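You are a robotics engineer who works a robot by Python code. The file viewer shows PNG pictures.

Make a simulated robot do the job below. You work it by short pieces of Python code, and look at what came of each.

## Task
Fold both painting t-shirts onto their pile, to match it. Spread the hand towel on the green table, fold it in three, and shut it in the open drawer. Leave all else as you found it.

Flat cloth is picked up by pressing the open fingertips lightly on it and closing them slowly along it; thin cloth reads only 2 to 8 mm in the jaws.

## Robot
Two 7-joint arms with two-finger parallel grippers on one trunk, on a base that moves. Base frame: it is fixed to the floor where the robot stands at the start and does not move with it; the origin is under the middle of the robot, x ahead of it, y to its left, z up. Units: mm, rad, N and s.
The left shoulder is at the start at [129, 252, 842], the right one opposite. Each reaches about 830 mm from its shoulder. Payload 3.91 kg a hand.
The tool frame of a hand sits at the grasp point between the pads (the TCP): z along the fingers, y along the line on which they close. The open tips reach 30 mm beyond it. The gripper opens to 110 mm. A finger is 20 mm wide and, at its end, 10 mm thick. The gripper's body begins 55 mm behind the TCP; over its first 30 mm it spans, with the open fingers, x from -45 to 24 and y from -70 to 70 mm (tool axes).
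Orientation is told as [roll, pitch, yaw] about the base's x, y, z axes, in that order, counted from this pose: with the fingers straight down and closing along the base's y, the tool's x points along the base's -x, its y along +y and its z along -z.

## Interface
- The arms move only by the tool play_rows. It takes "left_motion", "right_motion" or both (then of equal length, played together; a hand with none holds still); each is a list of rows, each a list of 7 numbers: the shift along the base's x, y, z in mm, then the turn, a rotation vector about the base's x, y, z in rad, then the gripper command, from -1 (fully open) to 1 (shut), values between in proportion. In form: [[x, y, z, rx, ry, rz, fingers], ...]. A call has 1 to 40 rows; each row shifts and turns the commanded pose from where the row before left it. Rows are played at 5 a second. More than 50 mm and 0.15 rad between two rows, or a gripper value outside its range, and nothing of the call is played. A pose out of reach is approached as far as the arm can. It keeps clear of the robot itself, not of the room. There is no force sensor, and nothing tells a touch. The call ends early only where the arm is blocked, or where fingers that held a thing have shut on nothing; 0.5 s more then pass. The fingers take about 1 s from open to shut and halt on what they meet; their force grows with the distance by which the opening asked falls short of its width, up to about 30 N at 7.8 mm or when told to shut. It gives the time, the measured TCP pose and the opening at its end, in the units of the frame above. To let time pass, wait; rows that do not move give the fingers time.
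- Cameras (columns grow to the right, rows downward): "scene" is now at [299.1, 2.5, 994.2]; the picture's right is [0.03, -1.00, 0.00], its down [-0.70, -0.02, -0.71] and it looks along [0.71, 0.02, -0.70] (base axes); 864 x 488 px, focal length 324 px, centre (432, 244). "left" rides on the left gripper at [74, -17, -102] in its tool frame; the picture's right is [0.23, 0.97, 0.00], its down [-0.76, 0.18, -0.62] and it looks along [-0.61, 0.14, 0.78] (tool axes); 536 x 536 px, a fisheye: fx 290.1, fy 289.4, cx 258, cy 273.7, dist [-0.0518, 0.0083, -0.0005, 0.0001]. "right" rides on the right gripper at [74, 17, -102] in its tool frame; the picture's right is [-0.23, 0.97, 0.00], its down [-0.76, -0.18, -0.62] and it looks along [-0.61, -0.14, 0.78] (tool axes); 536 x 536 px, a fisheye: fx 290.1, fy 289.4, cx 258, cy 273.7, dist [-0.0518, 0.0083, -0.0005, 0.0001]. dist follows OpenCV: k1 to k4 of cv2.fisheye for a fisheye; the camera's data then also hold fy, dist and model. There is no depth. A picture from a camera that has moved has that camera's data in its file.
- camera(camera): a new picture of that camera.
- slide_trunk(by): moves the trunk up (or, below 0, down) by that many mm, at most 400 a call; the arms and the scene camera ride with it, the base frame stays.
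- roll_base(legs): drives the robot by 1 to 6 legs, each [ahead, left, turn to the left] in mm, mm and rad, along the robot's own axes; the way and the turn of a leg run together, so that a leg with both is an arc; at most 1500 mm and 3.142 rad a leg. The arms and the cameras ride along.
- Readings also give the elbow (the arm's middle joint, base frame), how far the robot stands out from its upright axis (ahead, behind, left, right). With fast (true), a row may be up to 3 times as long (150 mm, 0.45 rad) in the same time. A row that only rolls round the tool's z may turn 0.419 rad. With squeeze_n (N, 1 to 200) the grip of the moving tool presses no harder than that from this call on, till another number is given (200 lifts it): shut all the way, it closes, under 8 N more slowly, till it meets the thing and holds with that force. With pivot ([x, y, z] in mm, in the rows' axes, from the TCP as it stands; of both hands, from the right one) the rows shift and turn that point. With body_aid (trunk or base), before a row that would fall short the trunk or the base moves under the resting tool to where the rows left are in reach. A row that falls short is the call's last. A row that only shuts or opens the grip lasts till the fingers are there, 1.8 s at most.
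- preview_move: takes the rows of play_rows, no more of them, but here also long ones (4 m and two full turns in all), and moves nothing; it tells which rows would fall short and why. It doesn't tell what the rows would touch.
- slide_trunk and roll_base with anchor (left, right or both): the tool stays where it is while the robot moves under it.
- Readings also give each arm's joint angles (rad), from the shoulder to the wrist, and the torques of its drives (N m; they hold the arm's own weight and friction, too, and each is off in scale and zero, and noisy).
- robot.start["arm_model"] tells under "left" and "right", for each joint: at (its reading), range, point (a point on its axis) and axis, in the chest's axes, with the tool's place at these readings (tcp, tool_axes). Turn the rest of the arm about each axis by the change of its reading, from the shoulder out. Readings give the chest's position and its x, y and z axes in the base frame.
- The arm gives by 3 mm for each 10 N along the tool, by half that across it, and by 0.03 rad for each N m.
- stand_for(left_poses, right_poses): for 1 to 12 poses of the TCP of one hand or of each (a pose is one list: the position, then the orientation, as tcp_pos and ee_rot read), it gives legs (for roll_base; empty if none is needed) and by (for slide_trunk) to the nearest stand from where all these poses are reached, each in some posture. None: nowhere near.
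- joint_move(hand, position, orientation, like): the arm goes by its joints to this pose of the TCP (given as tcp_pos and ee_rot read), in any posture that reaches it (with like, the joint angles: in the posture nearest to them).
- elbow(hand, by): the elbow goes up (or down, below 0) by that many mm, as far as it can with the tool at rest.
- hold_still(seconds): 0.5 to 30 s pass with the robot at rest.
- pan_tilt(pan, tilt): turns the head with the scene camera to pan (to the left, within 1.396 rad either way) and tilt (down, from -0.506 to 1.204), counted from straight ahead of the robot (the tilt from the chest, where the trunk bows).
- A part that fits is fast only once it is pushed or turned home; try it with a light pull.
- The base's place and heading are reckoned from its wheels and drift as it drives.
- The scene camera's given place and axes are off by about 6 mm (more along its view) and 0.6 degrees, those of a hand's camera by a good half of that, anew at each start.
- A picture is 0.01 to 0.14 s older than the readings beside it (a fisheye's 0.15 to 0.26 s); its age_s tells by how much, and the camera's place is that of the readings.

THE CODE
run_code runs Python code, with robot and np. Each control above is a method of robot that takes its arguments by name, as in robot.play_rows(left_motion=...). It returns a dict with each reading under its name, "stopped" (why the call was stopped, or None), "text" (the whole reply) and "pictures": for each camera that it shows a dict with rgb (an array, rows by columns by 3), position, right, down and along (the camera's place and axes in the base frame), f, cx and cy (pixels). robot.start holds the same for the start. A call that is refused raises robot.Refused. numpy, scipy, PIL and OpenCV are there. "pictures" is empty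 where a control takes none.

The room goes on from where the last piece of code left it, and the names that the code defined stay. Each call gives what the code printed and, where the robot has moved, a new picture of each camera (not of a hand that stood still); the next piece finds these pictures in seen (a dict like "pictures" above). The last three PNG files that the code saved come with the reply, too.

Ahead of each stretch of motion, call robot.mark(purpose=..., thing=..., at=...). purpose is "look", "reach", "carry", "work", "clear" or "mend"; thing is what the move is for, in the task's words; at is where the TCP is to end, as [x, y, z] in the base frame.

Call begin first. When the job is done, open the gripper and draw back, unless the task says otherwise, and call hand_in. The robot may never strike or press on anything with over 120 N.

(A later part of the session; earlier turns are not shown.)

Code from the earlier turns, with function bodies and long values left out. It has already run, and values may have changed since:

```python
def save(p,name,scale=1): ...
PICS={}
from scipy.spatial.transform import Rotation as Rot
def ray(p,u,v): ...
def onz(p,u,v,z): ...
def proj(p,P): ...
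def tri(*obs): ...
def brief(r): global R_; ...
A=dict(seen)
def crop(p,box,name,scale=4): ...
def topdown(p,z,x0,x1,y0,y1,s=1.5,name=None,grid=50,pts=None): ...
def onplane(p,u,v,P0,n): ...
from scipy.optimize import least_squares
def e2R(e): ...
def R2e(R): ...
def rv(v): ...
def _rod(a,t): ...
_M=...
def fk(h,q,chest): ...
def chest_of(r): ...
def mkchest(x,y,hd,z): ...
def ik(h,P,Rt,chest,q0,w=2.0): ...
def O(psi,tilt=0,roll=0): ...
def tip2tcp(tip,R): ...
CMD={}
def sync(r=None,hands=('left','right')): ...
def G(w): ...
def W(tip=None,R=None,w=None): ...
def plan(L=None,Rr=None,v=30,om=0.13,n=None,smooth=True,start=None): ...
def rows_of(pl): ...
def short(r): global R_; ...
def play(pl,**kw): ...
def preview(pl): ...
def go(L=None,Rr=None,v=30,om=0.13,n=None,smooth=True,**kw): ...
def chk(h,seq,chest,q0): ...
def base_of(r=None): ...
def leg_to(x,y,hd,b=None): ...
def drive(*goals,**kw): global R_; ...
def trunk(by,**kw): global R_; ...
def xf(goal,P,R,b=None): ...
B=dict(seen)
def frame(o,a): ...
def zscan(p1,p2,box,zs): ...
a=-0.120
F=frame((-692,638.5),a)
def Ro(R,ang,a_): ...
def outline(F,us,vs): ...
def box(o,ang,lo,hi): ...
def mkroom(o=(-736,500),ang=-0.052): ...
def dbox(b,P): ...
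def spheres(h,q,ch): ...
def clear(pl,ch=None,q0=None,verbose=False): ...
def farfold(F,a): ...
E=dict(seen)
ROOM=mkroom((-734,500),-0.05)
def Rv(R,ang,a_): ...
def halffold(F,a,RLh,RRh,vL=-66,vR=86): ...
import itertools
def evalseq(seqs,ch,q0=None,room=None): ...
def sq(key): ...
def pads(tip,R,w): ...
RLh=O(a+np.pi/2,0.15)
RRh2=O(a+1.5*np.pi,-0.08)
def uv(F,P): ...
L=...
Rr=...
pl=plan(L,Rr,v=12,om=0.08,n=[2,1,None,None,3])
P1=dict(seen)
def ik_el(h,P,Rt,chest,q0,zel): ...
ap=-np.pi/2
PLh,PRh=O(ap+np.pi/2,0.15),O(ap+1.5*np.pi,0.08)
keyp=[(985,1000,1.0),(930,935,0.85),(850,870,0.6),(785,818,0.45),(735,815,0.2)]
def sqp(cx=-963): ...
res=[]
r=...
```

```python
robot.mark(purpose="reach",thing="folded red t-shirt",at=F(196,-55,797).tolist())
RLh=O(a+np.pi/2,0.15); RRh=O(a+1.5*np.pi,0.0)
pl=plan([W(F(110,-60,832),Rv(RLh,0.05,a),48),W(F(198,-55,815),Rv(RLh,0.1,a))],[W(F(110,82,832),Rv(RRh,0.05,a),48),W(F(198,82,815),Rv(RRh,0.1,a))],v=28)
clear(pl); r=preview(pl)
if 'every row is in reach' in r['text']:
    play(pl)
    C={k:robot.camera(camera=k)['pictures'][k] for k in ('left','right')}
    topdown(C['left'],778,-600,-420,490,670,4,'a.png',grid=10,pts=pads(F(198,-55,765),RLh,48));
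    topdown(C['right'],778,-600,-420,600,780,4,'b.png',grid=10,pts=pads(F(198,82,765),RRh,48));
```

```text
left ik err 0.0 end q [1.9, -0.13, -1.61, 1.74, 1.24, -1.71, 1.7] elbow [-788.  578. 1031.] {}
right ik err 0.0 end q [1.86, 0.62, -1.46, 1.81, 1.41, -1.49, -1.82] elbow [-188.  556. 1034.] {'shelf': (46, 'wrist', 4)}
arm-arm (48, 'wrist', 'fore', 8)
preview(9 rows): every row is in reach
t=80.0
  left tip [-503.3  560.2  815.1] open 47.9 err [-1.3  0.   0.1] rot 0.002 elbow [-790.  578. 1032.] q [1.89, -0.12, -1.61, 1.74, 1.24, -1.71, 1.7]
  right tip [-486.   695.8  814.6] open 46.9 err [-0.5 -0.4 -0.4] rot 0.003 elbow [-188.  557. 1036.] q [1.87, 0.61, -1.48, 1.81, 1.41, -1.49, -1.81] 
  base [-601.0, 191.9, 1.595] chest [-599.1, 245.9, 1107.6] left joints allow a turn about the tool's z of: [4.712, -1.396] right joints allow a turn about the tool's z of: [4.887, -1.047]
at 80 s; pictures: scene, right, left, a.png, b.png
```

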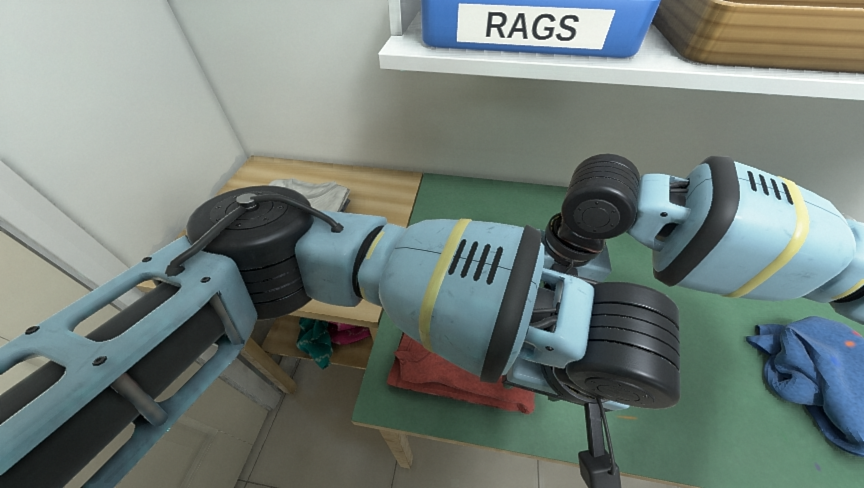

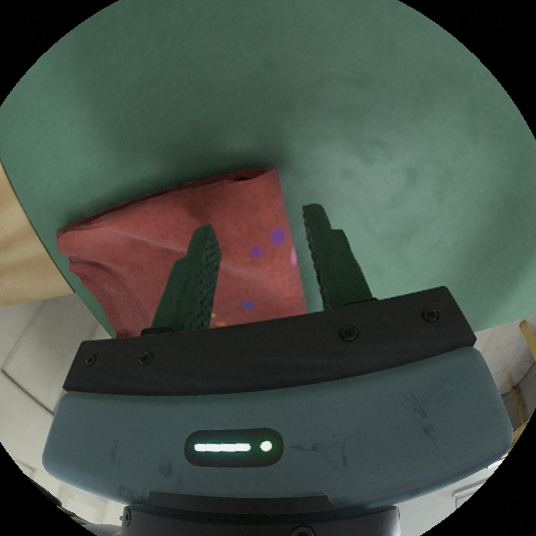

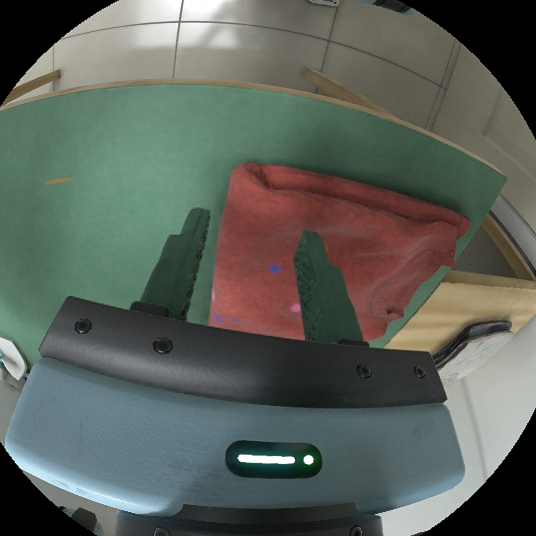

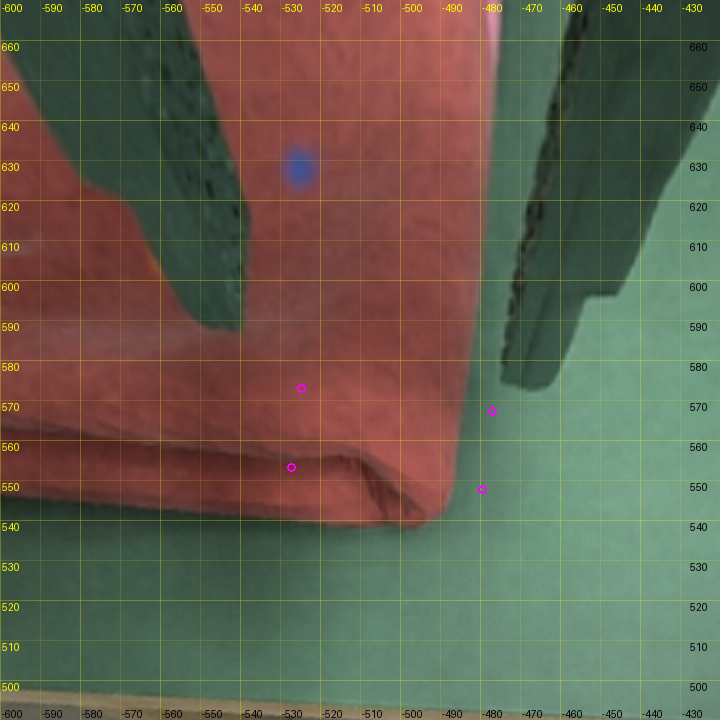

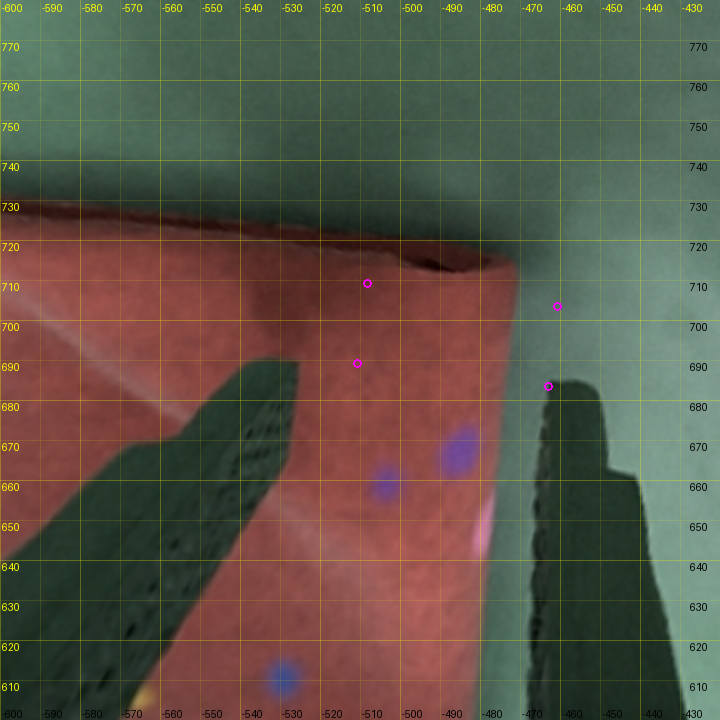

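```python
r=go([W(F(196,-52,780)),W(F(196,-52,767))],[W(F(194,81,780)),W(F(194,81,766))],v=[14,6])
eL=r['left_tcp_pos'][2]-CMD['left']['p'][2]; eR=r['right_tcp_pos'][2]-CMD['right']['p'][2]
zL=767-max(0,2.5-eL); zR=766-max(0,2.5-eR); print(eL,eR,zL,zR)
if eL>0.6 and eR>0.6:
    r=go([W(F(185,-52,zL-1.2),w=22),W(F(180,-52,zL-1.5),w=0),W()],[W(F(183,81,zR-1.2),w=22),W(F(178,81,zR-1.5),w=0),W()],n=[5,1,1],smooth=False)
```

```text
t=81.7
  left tip [-504.4  563.1  768.4] open 48.2 err [-0.7 -0.4  1.4] rot 0.005 elbow [-791.  572. 1007.] q [1.82, -0.12, -1.69, 1.7, 1.15, -1.65, 1.68]
  right tip [-490.3  696.   768.9] open 46.5 err [-0.6  0.2  2.8] rot 0.004 elbow [-194.  554. 1013.] q [1.79, 0.59, -1.51, 1.76, 1.33, -1.42, -1.83] 
  base [-600.9, 191.9, 1.595] chest [-599.3, 245.2, 1107.7] left joints allow a turn about the tool's z of: [4.712, -1.571] right joints allow a turn about the tool's z of: [5.061, -1.222]
1.3850597684158856 2.8498750416592884 765.8850597684159 766
t=83.3
  left tip [-517.6  564.8  769.1] open 8.2 err [ 1.8 -0.7  4.7] rot 0.006 elbow [-806.  575. 1006.] q [1.82, -0.07, -1.68, 1.74, 1.15, -1.64, 1.68]
  right tip [-506.2  697.8  770.1] open 7.6 err [-0.7  0.   5.6] rot 0.006 elbow [-208.  561. 1011.] q [1.8, 0.55, -1.51, 1.73, 1.33, -1.43, -1.81] 
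  base [-600.9, 191.9, 1.595] chest [-599.1, 244.7, 1107.7] left joints allow a turn about the tool's z of: [4.712, -1.571] right joints allow a turn about the tool's z of: [5.061, -1.222]
at 83 s; pictures: scene, right, left
```

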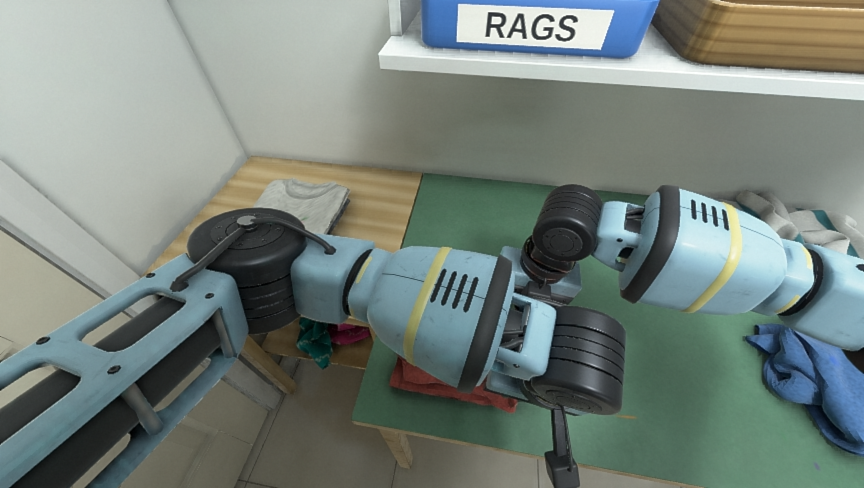

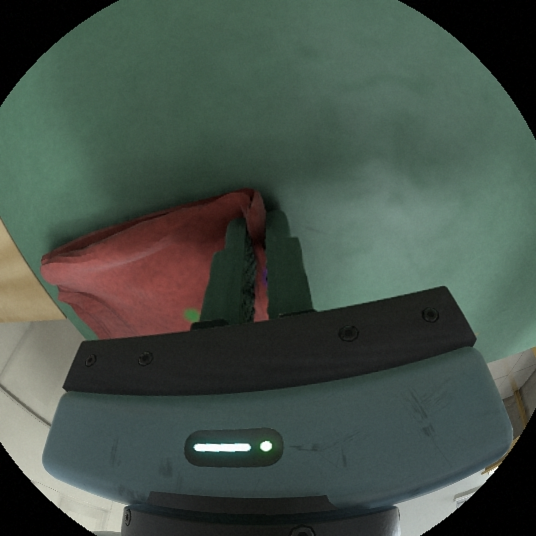

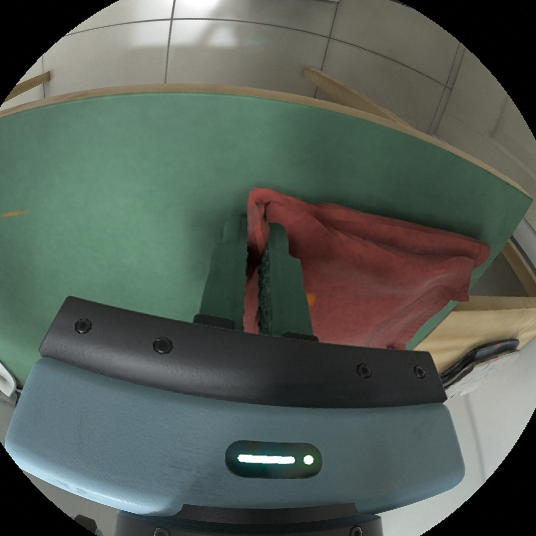

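```python
def pair(c,au,t,s=66.5,tl=0.15,tr=0.0,w=None):
    V=np.array([-np.sin(au),np.cos(au),0]); c=np.array(c,float)
    return W(c-s*V,Rv(O(au+np.pi/2,tl),t,au),w),W(c+s*V,Rv(O(au+1.5*np.pi,tr),t,au),w)
def pplan(ps,**kw): return plan([p[0] for p in ps],[p[1] for p in ps],**kw)
robot.mark(purpose="carry",thing="folded red t-shirt",at=[-1031,770,845])
pl=pplan([pair(F(172,14,810),a,0.12),pair(F(145,10,865),a,0.15,tr=-0.08),pair(F(115,0,900),a,0.2,tr=-0.1)],v=20)
clear(pl); r=preview(pl)
if 'every row is in reach' in r['text']:
    play(pl); trunk(100)
```

```text
left ik err 0.0 end q [2.03, 0.05, -1.47, 1.97, 1.43, -1.91, 1.73] elbow [-846.  589. 1079.] {}
right ik err 0.0 end q [1.97, 0.46, -1.38, 1.84, 1.42, -1.53, -1.62] elbow [-236.  582. 1066.] {'shelf': (50, 'cam', 9)}
arm-arm (40, 'wrist', 'wrist', 9)
preview(10 rows): every row is in reach
t=85.8
  left tip [-587.2  558.2  899.6] open 7.6 err [-1.4 -0.6 -0.4] rot 0.004 elbow [-848.  589. 1136.] q [2.21, 0.05, -1.62, 1.98, 1.56, -1.71, 1.76]
  right tip [-571.1  690.6  900.5] open 7.3 err [-1.4 -0.3  0.5] rot 0.007 elbow [-236.  583. 1069.] q [1.99, 0.45, -1.39, 1.85, 1.42, -1.52, -1.61] 
  base [-601.0, 191.8, 1.595] chest [-599.3, 245.8, 1107.1] left joints allow a turn about the tool's z of: [4.712, -1.222] right joints allow a turn about the tool's z of: [4.712, -1.396]
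t=87.6
  left tip [-586.3  559.5  998.6] open 7.6 err [0. 0. 0.] rot 0.000 elbow [-851.  560. 1171.] q [1.79, 0.07, -1.45, 1.9, 1.36, -1.92, 1.63]
  right tip [-570.5  691.4  999.2] open 7.3 err [0. 0. 0.] rot 0.000 elbow [-255.  552. 1129.] q [1.62, 0.39, -1.19, 1.73, 1.28, -1.66, -1.74] 
  base [-601.0, 191.9, 1.595] chest [-598.4, 215.2, 1211.4]
at 88 s; pictures: scene, right, left
```

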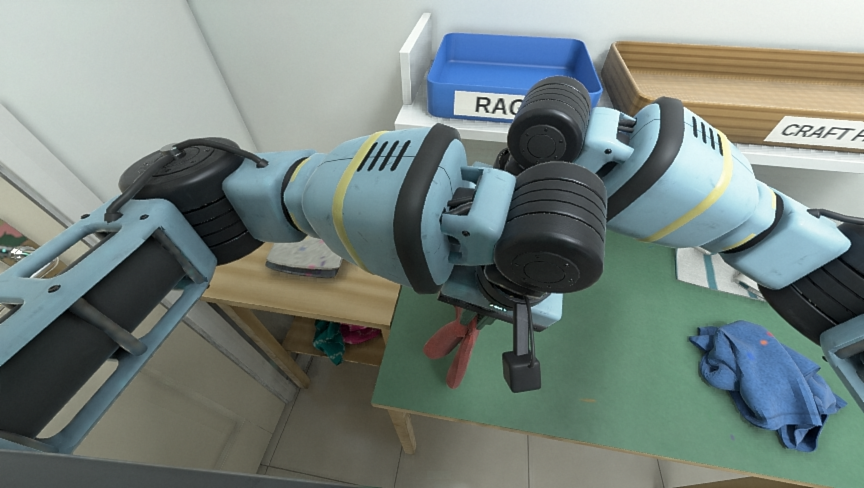

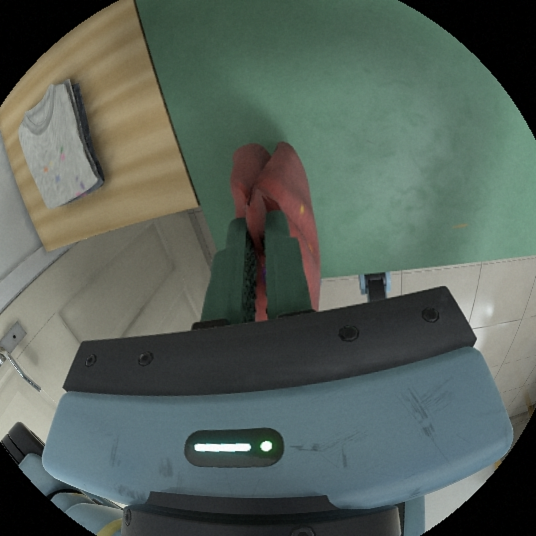

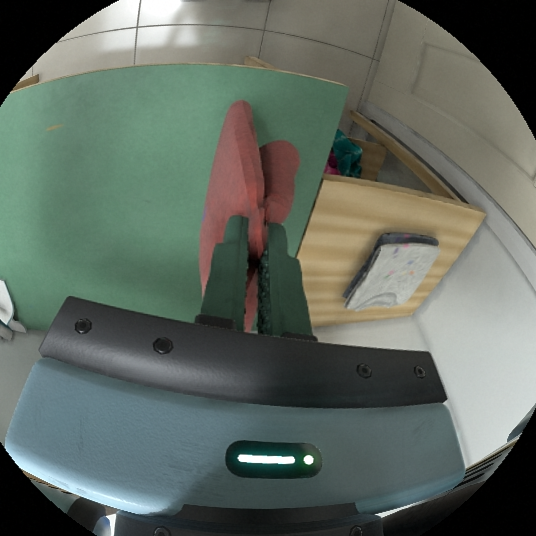

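```python
Hh=dict(seen)
crop(Hh['scene'],(400,280,520,400),'a.png',7)
crop(Hh['left'],(170,80,330,340),'b.png',4)
crop(Hh['right'],(200,120,360,340),'c.png',4)
print(tri((Hh['scene'],454,388),(Hh['left'],240,101)))
print(tri((Hh['scene'],428,356),(Hh['left'],293,143)))
```

```text
(array([-596.4,  541. ,  782.2]), [4.139715142513309, 4.1397151425130785])
(array([-643. ,  561.9,  858.1]), [3.9177048576400333, 3.9177048576397877])
at 88 s; pictures: a.png, b.png, c.png
```

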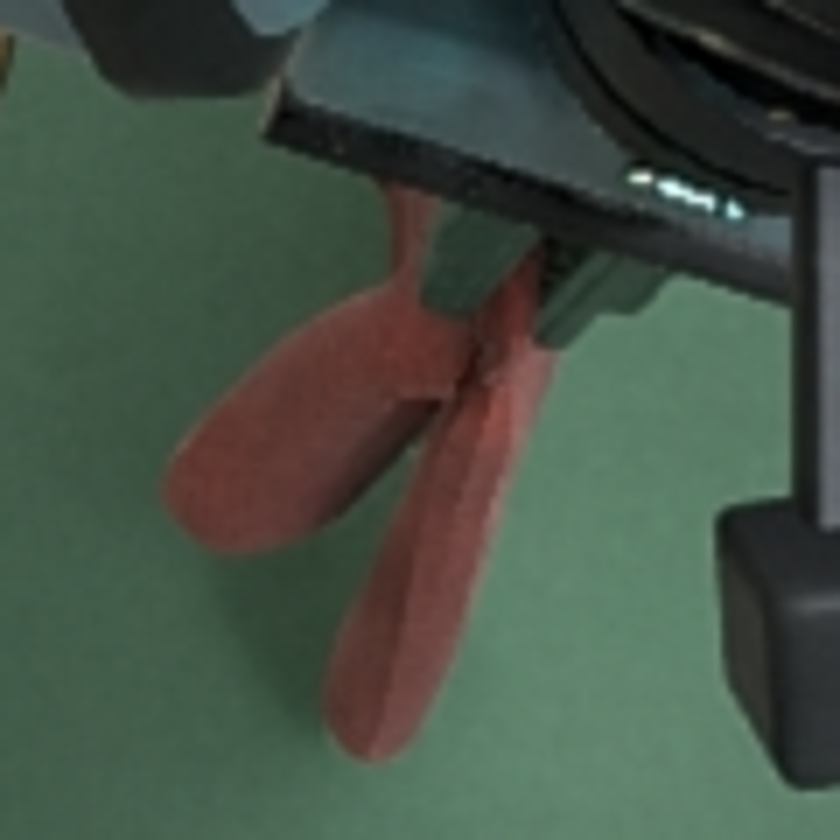

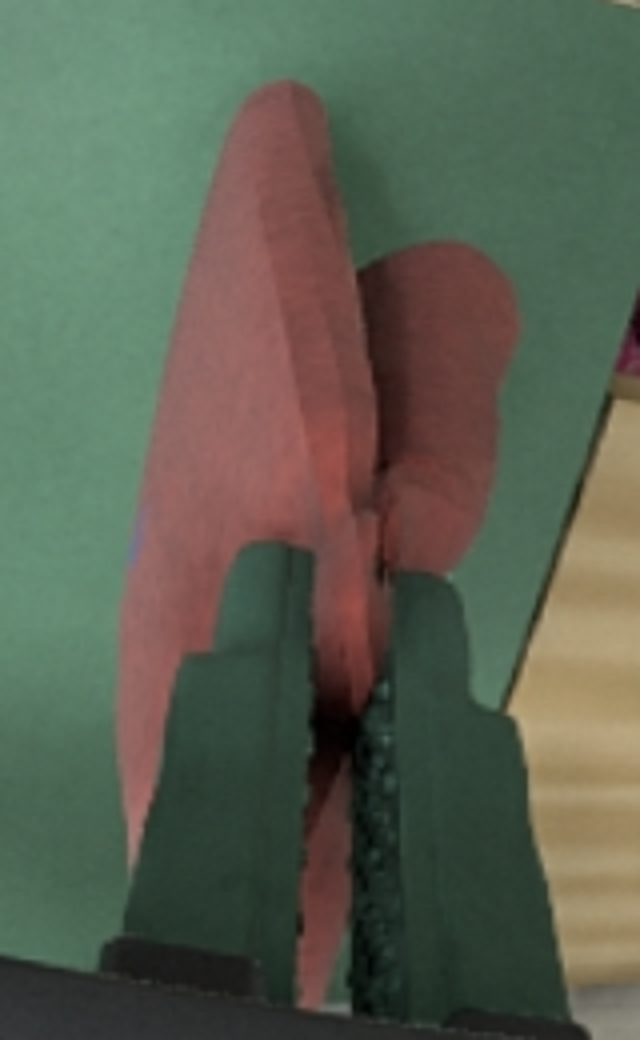

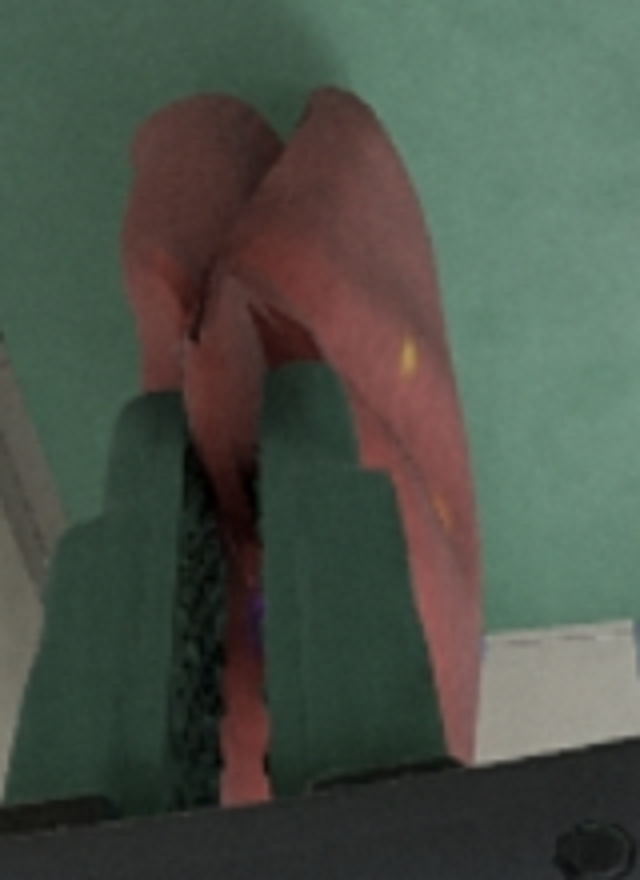

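```python
c0=F(115,0,999)
goal=(-705,225,1.9); dth=goal[2]-base_of()[2]
au1=ap-dth
pl=pplan([pair([-600,630,1012],-0.7,0.45,tr=-0.05),pair([-620,660,1028],au1,0.9,tr=0.08)],v=25,om=0.11)
qe=clear(pl); preview(pl)
end={h:dict(p=pl[h][-1][0],R=pl[h][-1][1],w=0) for h in pl}
def moved(st,b,goal):
    Q=rv([0,0,goal[2]-b[2]]); return {h:dict(p=Q@(s['p']-[b[0],b[1],0])+[goal[0],goal[1],0],R=Q@s['R'],w=s['w']) for h,s in st.items()}
st=moved(end,base_of(),goal); ch=mkchest(*goal,1211)
def layplan(cx,st=None):
    ps=[pair([cx,y,z],ap,t,tr=0.08) for y,z,t in [(880,1030,1.05),(958,1022,1.1),(905,960,0.9),(850,912,0.7),(808,862,0.55),(797,822,0.45),(745,820,0.2)]]
    return pplan(ps,v=30,start=st)
pl2=layplan(-963,st)
for dz in (0,-50,-100,-140):
    q0={h:ik_el(h,st[h]['p'],st[h]['R'],ch,qe[h],fk(h,qe[h],ch)[2][3][2]+dz) for h in st}
    print(dz,{h:np.round(fk(h,q0[h],ch)[2][3]) for h in st}); clear(pl2,ch,q0)
```

```text
left ik err 0.0 end q [2.05, 0.75, -1.88, 2.31, 0.58, -1.01, -0.04] elbow [-1063.   484.  1235.] {}
right ik err 0.0 end q [1.88, 0.25, -1.7, 2.22, 0.72, -1.99, 0.56] elbow [-301.  571. 1196.] {'shelf': (15, 'cam', 0)}
arm-arm (41, 'wrist', 'wrist', 0)
preview(18 rows): every row is in reach
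0 {'left': array([-1236.,   370.,  1234.]), 'right': array([-535.,  679., 1198.])}
left ik err 0.2 end q [1.97, 0.34, -2.3, 1.26, 1.98, -0.69, -1.19] elbow [-1147.   462.  1208.] {'lwall': (-62, 'elbow', 0), 'handle': (13, 'fore', 21)}
right ik err 0.0 end q [1.59, 0.1, -1.64, 1.23, 1.11, -1.29, -0.03] elbow [-582.  650. 1101.] {'shelf': (18, 'fore', 10)}
arm-arm (71, 'body', 'body', 0)
-50 {'left': array([-1241.,   363.,  1184.]), 'right': array([-533.,  679., 1195.])}
left ik err 0.0 end q [1.77, 0.45, -1.9, 1.26, 1.62, -0.92, -1.11] elbow [-1171.   439.  1154.] {'lwall': (-62, 'elbow', 0), 'handle': (-10, 'fore', 21)}
right ik err 0.0 end q [1.58, 0.1, -1.63, 1.23, 1.1, -1.3, -0.04] elbow [-581.  650. 1099.] {'shelf': (18, 'fore', 10)}
arm-arm (71, 'body', 'body', 0)
-100 {'left': array([-1237.,   356.,  1134.]), 'right': array([-531.,  679., 1192.])}
left ik err 0.0 end q [1.61, 0.48, -1.62, 1.26, 1.42, -1.08, -1.12] elbow [-1173.   425.  1114.] {'lwall': (-62, 'elbow', 0), 'handle': (-18, 'fore', 20)}
right ik err 0.0 end q [1.58, 0.1, -1.62, 1.23, 1.09, -1.3, -0.04] elbow [-581.  649. 1098.] {'shelf': (17, 'fore', 10)}
arm-arm (71, 'body', 'body', 0)
-140 {'left': array([-1227.,   351.,  1094.]), 'right': array([-530.,  679., 1189.])}
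left ik err 0.0 end q [1.49, 0.47, -1.41, 1.26, 1.28, -1.19, -1.15] elbow [-1169.   417.  1085.] {'lwall': (-62, 'elbow', 0), 'handle': (-46, 'elbow', 21)}
right ik err 0.0 end q [1.57, 0.1, -1.61, 1.23, 1.09, -1.31, -0.04] elbow [-581.  649. 1096.] {'shelf': (17, 'fore', 10)}
arm-arm (71, 'body', 'body', 0)
at 90 s; pictures: scene
```

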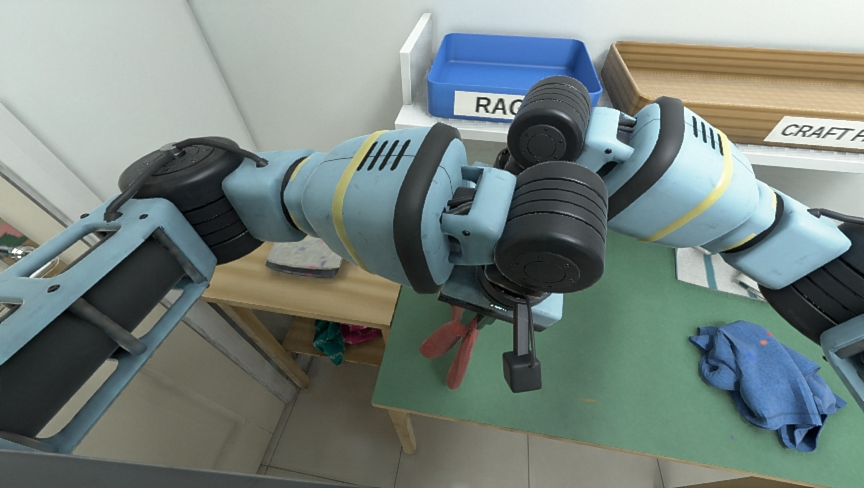

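```python
def swivel(h,s,ch,q,dz):
    z0=fk(h,q,ch)[2][3][2]
    for k in range(1,7): q=ik_el(h,s['p'],s['R'],ch,q,z0+dz*k/6)
    return q
pl=pplan([pair([-600,625,1012],-0.7,0.45,tr=-0.05),pair([-625,690,1024],-1.4,0.85,tr=0.03),pair([-645,760,1030],au1,1.1,tr=0.08)],v=25,om=0.12)
qe=clear(pl); preview(pl)
end={h:dict(p=pl[h][-1][0],R=pl[h][-1][1],w=0) for h in pl}
for goal in [(-705,225,1.9),(-690,210,1.9)]:
  st=moved(end,base_of(),goal); ch=mkchest(*goal,1211); pl2=layplan(-963,st)
  print(goal,[np.round(s['p']) for s in st.values()])
  for dl,dr in ((-200,-120),(-260,-170)):
    q0={h:swivel(h,st[h],ch,qe[h],dz) for h,dz in (('left',dl),('right',dr))}
    print(dl,dr,{h:(np.round(fk(h,q0[h],ch)[2][3]),np.round(q0[h],2).tolist()) for h in st}); clear(pl2,ch,q0)
```

```text
left ik err 0.0 end q [2.04, 0.75, -1.98, 2.03, 0.29, -0.72, 0.05] elbow [-1064.   484.  1229.] {'shelf': (56, 'body', 17)}
right ik err 0.0 end q [1.4, 0.18, -1.31, 1.9, -0.03, -1.94, -0.11] elbow [-325.  537. 1053.] {'shelf': (18, 'cam', 0)}
arm-arm (39, 'wrist', 'wrist', 1)
preview(18 rows): every row is in reach
(-705, 225, 1.9) [array([-989.,  727., 1043.]), array([-849.,  727., 1044.])]
-200 -120 {'left': (array([-1201.,   333.,  1028.]), [1.15, 0.65, -0.9, 2.04, 0.46, -1.03, -0.83]), 'right': (array([-603.,  500.,  933.]), [0.85, -0.14, -0.79, 1.92, -0.65, -1.71, -0.77])}
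left ik err 0.0 end q [1.33, 0.42, -1.11, 1.26, 1.09, -1.34, -1.21] elbow [-1152.   407.  1045.] {'lwall': (-41, 'elbow', 0), 'handle': (-54, 'elbow', 4)}
right ik err 0.0 end q [0.93, -0.33, -0.4, 1.23, -0.12, -1.71, -0.77] elbow [-657.  500.  963.] {'shelf': (57, 'fore', 7)}
arm-arm (71, 'body', 'body', 0)
-260 -170 {'left': (array([-1146.,   330.,   968.]), [0.94, 0.46, -0.61, 2.04, 0.45, -1.15, -1.11]), 'right': (array([-636.,  441.,  923.]), [0.7, -0.3, -0.65, 1.92, -0.81, -1.55, -0.95])}
left ik err 0.0 end q [1.16, 0.31, -0.78, 1.26, 0.84, -1.51, -1.33] elbow [-1118.   400.  1003.] {'lwall': (12, 'elbow', 0), 'handle': (-26, 'elbow', 3)}
right ik err 0.0 end q [0.91, -0.38, -0.32, 1.23, -0.21, -1.7, -0.83] elbow [-668.  487.  965.] {'shelf': (61, 'cam', 5)}
arm-arm (71, 'body', 'body', 0)
(-690, 210, 1.9) [array([-974.,  712., 1043.]), array([-834.,  712., 1044.])]
-200 -120 {'left': (array([-1186.,   318.,  1028.]), [1.15, 0.65, -0.9, 2.04, 0.46, -1.03, -0.83]), 'right': (array([-588.,  485.,  933.]), [0.85, -0.14, -0.79, 1.92, -0.65, -1.71, -0.77])}
left ik err 0.0 end q [1.36, 0.4, -1.11, 1.15, 1.11, -1.32, -1.29] elbow [-1131.   402.  1052.] {'lwall': (-27, 'elbow', 0), 'handle': (-41, 'elbow', 4)}
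right ik err 0.0 end q [1.01, -0.35, -0.38, 1.09, -0.11, -1.65, -0.76] elbow [-653.  498.  981.] {'shelf': (58, 'fore', 8)}
arm-arm (71, 'body', 'body', 0)
-260 -170 {'left': (array([-1131.,   315.,   968.]), [0.94, 0.46, -0.61, 2.04, 0.45, -1.15, -1.11]), 'right': (array([-621.,  426.,  923.]), [0.7, -0.3, -0.65, 1.92, -0.81, -1.55, -0.95])}
left ik err 0.0 end q [1.21, 0.29, -0.78, 1.15, 0.86, -1.48, -1.39] elbow [-1101.   396.  1014.] {'lwall': (25, 'elbow', 1), 'handle': (-10, 'elbow', 4)}
right ik err 0.0 end q [0.99, -0.38, -0.32, 1.09, -0.17, -1.64, -0.8] elbow [-660.  491.  982.] {'shelf': (61, 'cam', 6)}
arm-arm (71, 'body', 'body', 0)
at 90 s; pictures: scene
```

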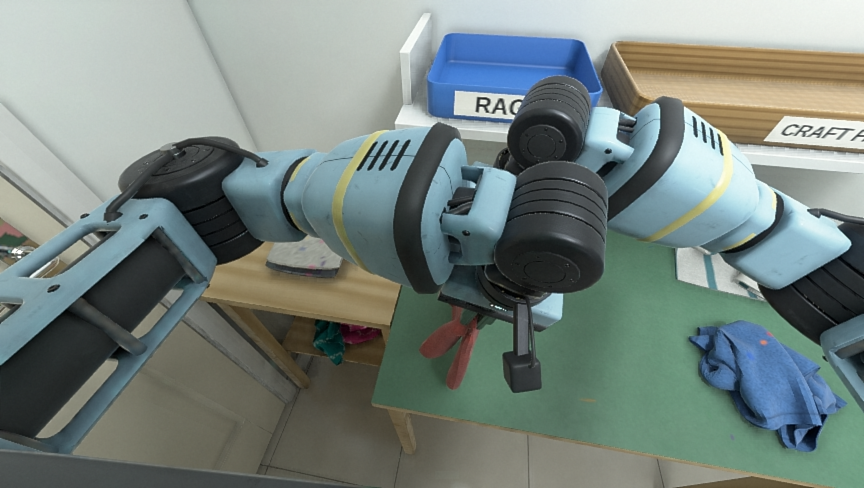

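```python
print('handle end',tri((A['scene'],34,251),(Hh['right'],39,389)))
print('handle neck',tri((A['scene'],74,231),(Hh['right'],3,354),(Hh['scene'],14,270)))
print('door frame foot',onz(Hh['scene'],268,403,0),'door foot',onz(Hh['scene'],200,475,0))
for goal in [(-690,210,1.9),(-670,215,1.95)]:
  st=moved(end,base_of(),goal); ch=mkchest(*goal,1211); pl2=layplan(-963,st)
  print(goal,[np.round(s['p']) for s in st.values()])
  for dl,dr in ((-290,-40),(-303,-80)):
    q0={h:swivel(h,st[h],ch,qe[h],dz) for h,dz in (('left',dl),('right',dr))}
    print(dl,dr,{h:(np.round(fk(h,q0[h],ch)[2][3]),np.round(q0[h],2).tolist()) for h in st}); clear(pl2,ch,q0)
```

```text
handle end (array([-1217.2,   461.2,  1008.3]), [8.580304287874961, 8.580304287874387])
handle neck (array([-1260.6,   568. ,   999.5]), [11.322931579554474, 22.278386519030985, 14.457551724762265])
door frame foot [-1299.9   636.4     0. ] door foot [-1428.3   385.4     0. ]
(-690, 210, 1.9) [array([-974.,  712., 1043.]), array([-834.,  712., 1044.])]
-290 -40 {'left': (array([-1084.,   316.,   939.]), [0.85, 0.3, -0.45, 2.04, 0.41, -1.23, -1.3]), 'right': (array([-538.,  598., 1012.]), [1.25, 0.13, -1.17, 1.92, -0.2, -1.93, -0.29])}
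left ik err 0.0 end q [1.14, 0.21, -0.58, 1.15, 0.68, -1.56, -1.48] elbow [-1075.   396.   995.] {'lwall': (40, 'cam', 8), 'handle': (22, 'elbow', 3)}
right ik err 0.0 end q [1.18, -0.11, -0.87, 1.09, 0.42, -1.6, -0.44] elbow [-605.  562. 1004.] {'shelf': (41, 'fore', 8)}
arm-arm (71, 'body', 'body', 0)
-303 -80 {'left': (array([-1054.,   318.,   926.]), [0.8, 0.21, -0.36, 2.04, 0.39, -1.27, -1.41]), 'right': (array([-553.,  558.,  972.]), [1.08, 0.05, -1.01, 1.92, -0.39, -1.87, -0.49])}
left ik err 0.0 end q [1.1, 0.15, -0.46, 1.15, 0.58, -1.61, -1.54] elbow [-1059.   397.   987.] {'lwall': (40, 'cam', 8), 'handle': (36, 'fore', 21)}
right ik err 0.0 end q [1.1, -0.19, -0.67, 1.09, 0.21, -1.64, -0.57] elbow [-622.  536.  989.] {'shelf': (48, 'fore', 8)}
arm-arm (71, 'body', 'body', 0)
(-670, 215, 1.95) [array([-978.,  702., 1043.]), array([-839.,  709., 1044.])]
-290 -40 {'left': (array([-1069.,   301.,   939.]), [0.85, 0.3, -0.45, 2.04, 0.41, -1.23, -1.3]), 'right': (array([-538.,  610., 1012.]), [1.25, 0.13, -1.17, 1.92, -0.2, -1.93, -0.29])}
left ik err 0.0 end q [1.18, 0.18, -0.6, 1.06, 0.7, -1.54, -1.54] elbow [-1058.   394.  1006.] {'lwall': (40, 'cam', 8), 'handle': (36, 'fore', 4)}
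right ik err 0.0 end q [1.18, -0.1, -0.85, 1.09, 0.4, -1.61, -0.41] elbow [-601.  572. 1003.] {'shelf': (35, 'fore', 8)}
arm-arm (71, 'body', 'body', 0)
-303 -80 {'left': (array([-1039.,   305.,   926.]), [0.8, 0.21, -0.36, 2.04, 0.39, -1.27, -1.41]), 'right': (array([-551.,  570.,  972.]), [1.08, 0.05, -1.01, 1.92, -0.39, -1.87, -0.49])}
left ik err 0.0 end q [1.15, 0.13, -0.49, 1.06, 0.6, -1.58, -1.59] elbow [-1044.   396.   998.] {'lwall': (40, 'cam', 8), 'handle': (42, 'fore', 17)}
right ik err 0.0 end q [1.1, -0.19, -0.65, 1.09, 0.19, -1.65, -0.54] elbow [-617.  545.  988.] {'shelf': (43, 'fore', 8)}
arm-arm (71, 'body', 'body', 0)
at 90 s; pictures: none, as the robot has not moved
```

```python
ROOM['handle']=box((-734,500),-0.05,(-520,-90,970),(-455,90,1050))
robot.mark(purpose="carry",thing="folded red t-shirt",at=[-1031,770,845])
play(pl)
r=robot.elbow(hand='left',by=float(935-R_['left_elbow'][2])); short(r)
if R_['right_elbow'][2]>1010:
    r=robot.elbow(hand='right',by=float(980-R_['right_elbow'][2])); short(r)
```

```text
t=94.3
  left tip [-708.7  779.  1031.7] open 7.3 err [-0.2 -1.   1.6] rot 0.003 elbow [-1054.   487.  1258.] q [2.15, 0.7, -2.12, 2.03, 0.23, -0.7, 0.2]
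  right tip [-580.8  739.4 1031.6] open 7.3 err [ 0.7 -0.7  1.4] rot 0.007 elbow [-325.  537. 1054.] q [1.4, 0.18, -1.32, 1.9, -0.03, -1.94, -0.11] 
  base [-600.9, 191.8, 1.595] chest [-598.1, 214.0, 1212.5] left joints allow a turn about the tool's z of: [3.84, -4.887] right joints allow a turn about the tool's z of: [2.793, -3.84]
t=97.5
  left tip [-709.4  778.9 1031.4] open 7.3 err [-0.9 -1.1  1.3] rot 0.006 elbow [-932.  406.  935.] q [0.83, 0.27, -0.41, 2.04, 0.41, -1.25, -1.35]
  right tip [-581.4  739.5 1031.2] open 7.3 err [ 0.1 -0.6  1.1] rot 0.004 elbow [-324.  539. 1057.] q [1.42, 0.18, -1.33, 1.91, -0.01, -1.94, -0.09] 
  base [-601.0, 191.9, 1.595] chest [-598.6, 214.8, 1211.5]
t=98.7
  left tip [-709.1  778.6 1031.6] open 7.3 err [-0.6 -1.4  1.5] rot 0.004 elbow [-932.  406.  935.] q [0.83, 0.27, -0.41, 2.04, 0.41, -1.24, -1.35]
  right tip [-581.5  739.5 1031.4] open 7.3 err [ 0.1 -0.5  1.4] rot 0.001 elbow [-358.  491.  985.] q [1.13, 0.07, -1.05, 1.9, -0.34, -1.88, -0.44] 
  base [-601.0, 191.9, 1.595] chest [-598.5, 214.6, 1211.6]
at 99 s; pictures: scene, right, left
```

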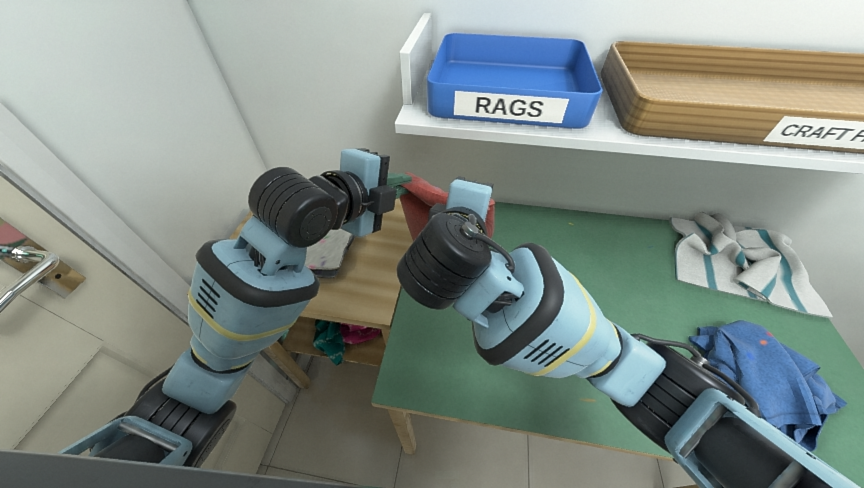

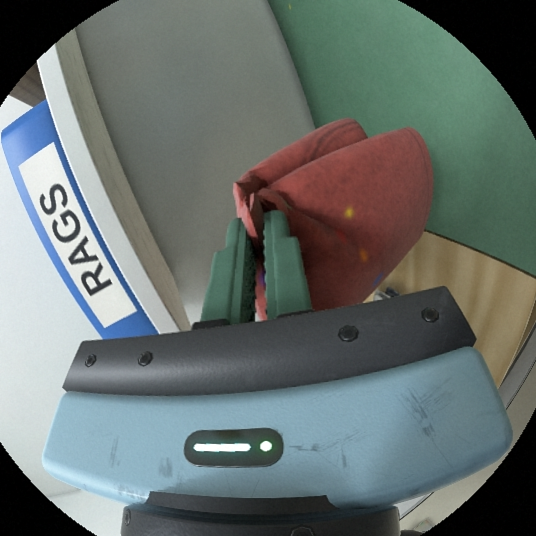

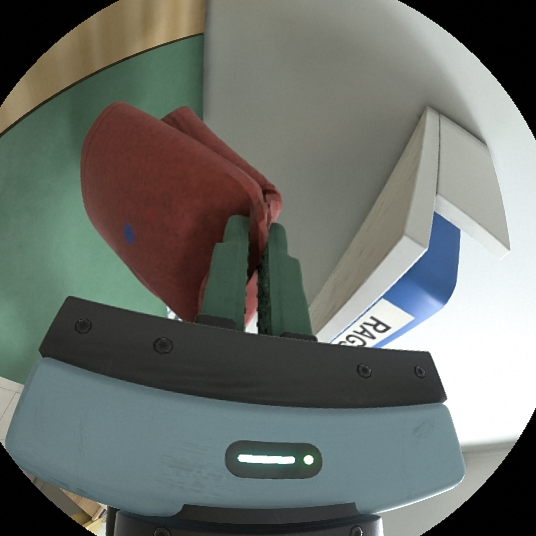

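```python
drive((-685,215,1.9))
Q={k:robot.camera(camera=k)['pictures'][k] for k in ('scene','left','right')}
topdown(Q['scene'],797,-1220,-700,640,1100,2.5,'a.png');
```

```text
t=100.7
  left tip [-967.1  741.3 1031. ] open 7.3 err [0. 0. 0.] rot 0.000 elbow [-1065.   318.   935.] q [0.83, 0.27, -0.41, 2.04, 0.41, -1.24, -1.35]
  right tip [-834.   742.6 1031. ] open 7.3 err [0. 0. 0.] rot 0.000 elbow [-545.  574.  985.] q [1.13, 0.07, -1.05, 1.9, -0.34, -1.88, -0.43] 
  base [-684.2, 212.4, 1.905] chest [-689.9, 237.7, 1211.4]
at 101 s; pictures: scene, right, left, a.png
```

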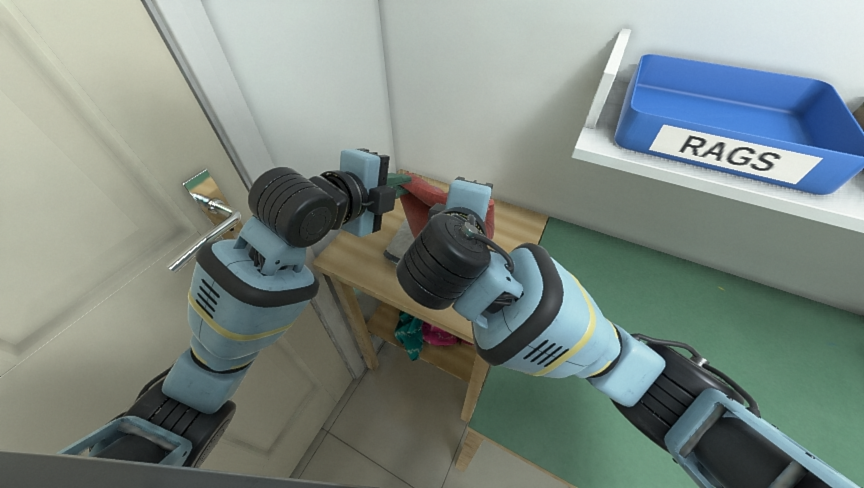

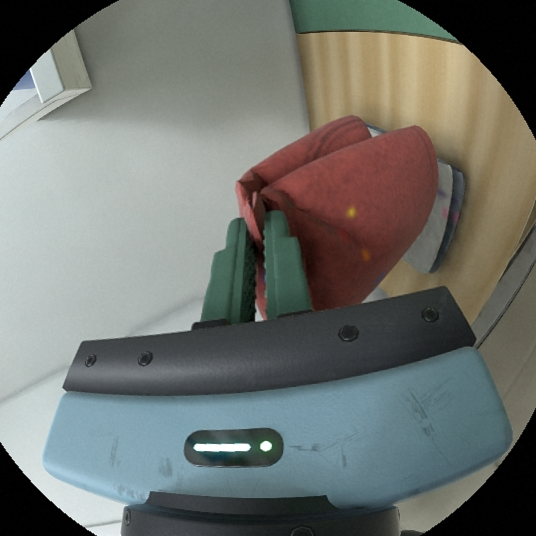

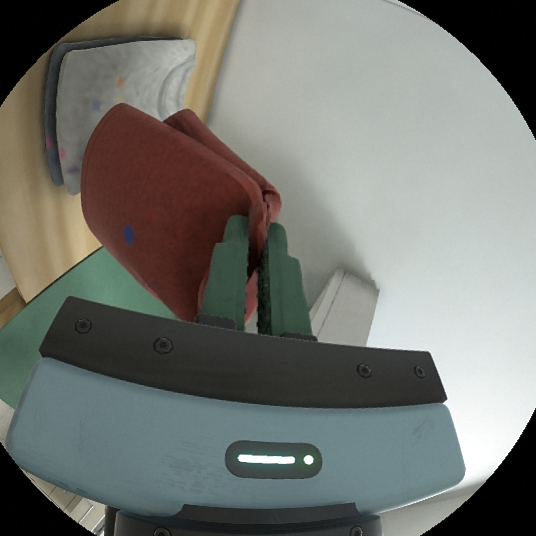

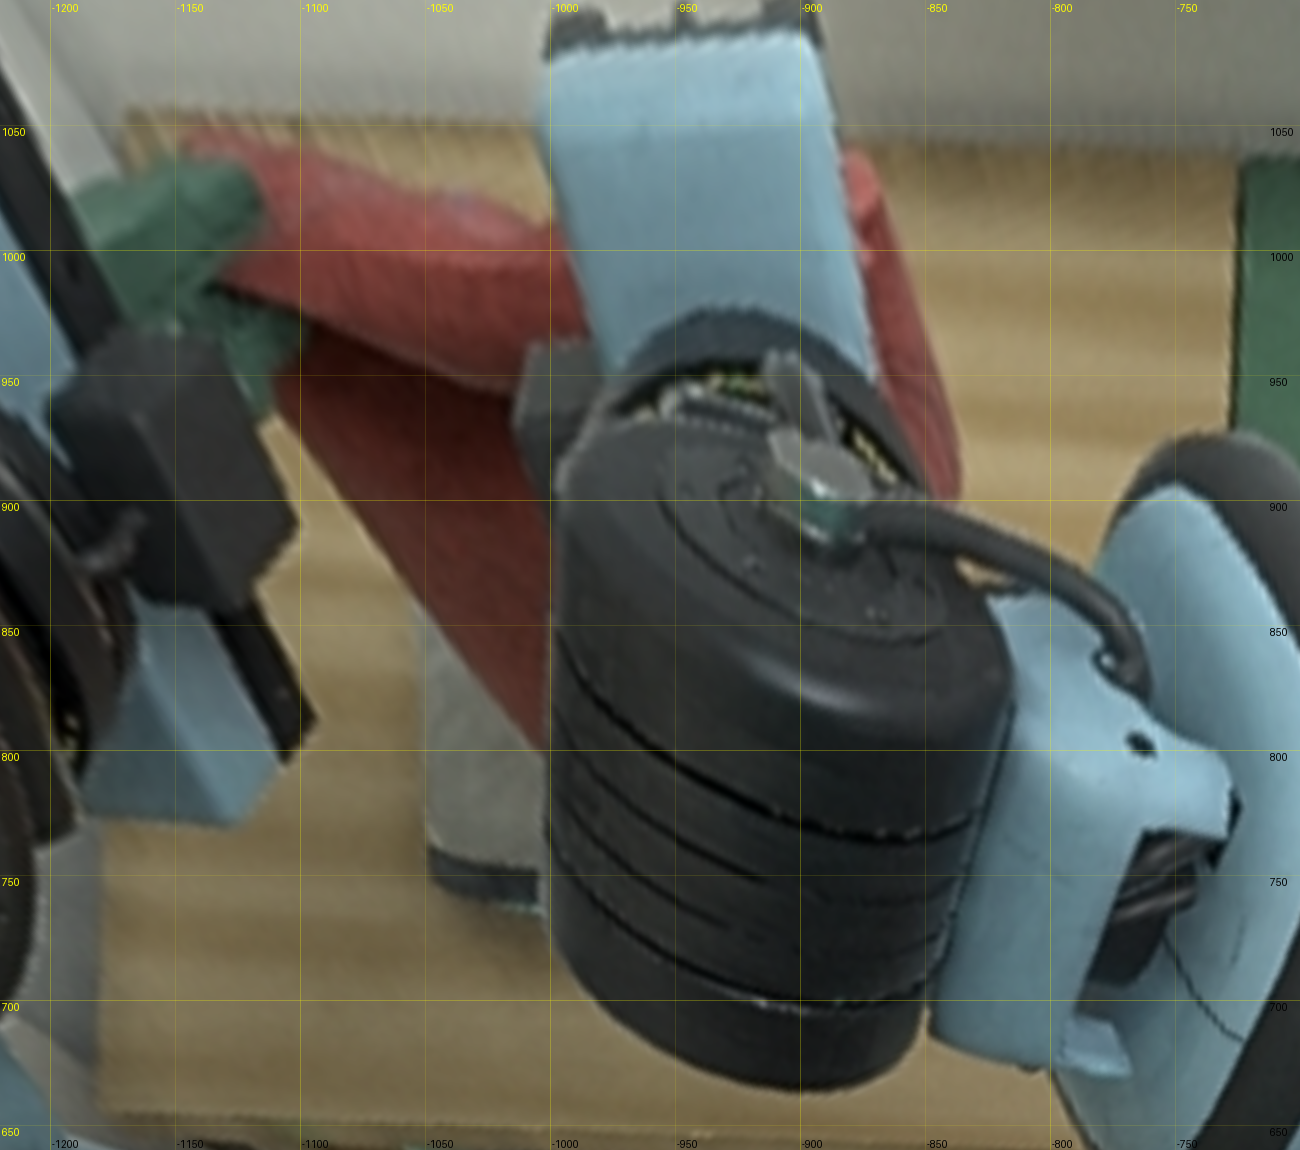

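```python
topdown(Q['left'],797,-1120,-800,680,1040,3,'a.png',grid=20);
topdown(Q['right'],797,-1120,-800,680,1040,3,'b.png',grid=20);
print('pink',tri((Q['left'],62,154),(Q['right'],445,214)))
print('blue spot on hem half',tri((Q['left'],129,235),(Q['right'],378,281)) )
def onx(p,u,v,x): return onplane(p,u,v,(x,0,0),(1,0,0))
print('hem L',onx(Q['left'],118,103,-988),'collar L',onx(Q['left'],186,108,-985))
print('hem R',onx(Q['right'],420,126,-815),'collar R',onx(Q['right'],355,116,-815))
```

```text
pink (array([-934.6,  755.7,  793.3]), [1.941956096086588, 1.941956096086217])
blue spot on hem half (array([-921.3,  729.1,  945.7]), [3.013713707485075, 3.013713707485143])
hem L [-988.   794.3  844.1] collar L [-985.   832.2  899.3]
hem R [-815.   757.3  863.2] collar R [-815.   818.   882.7]
at 101 s; pictures: a.png, b.png
```

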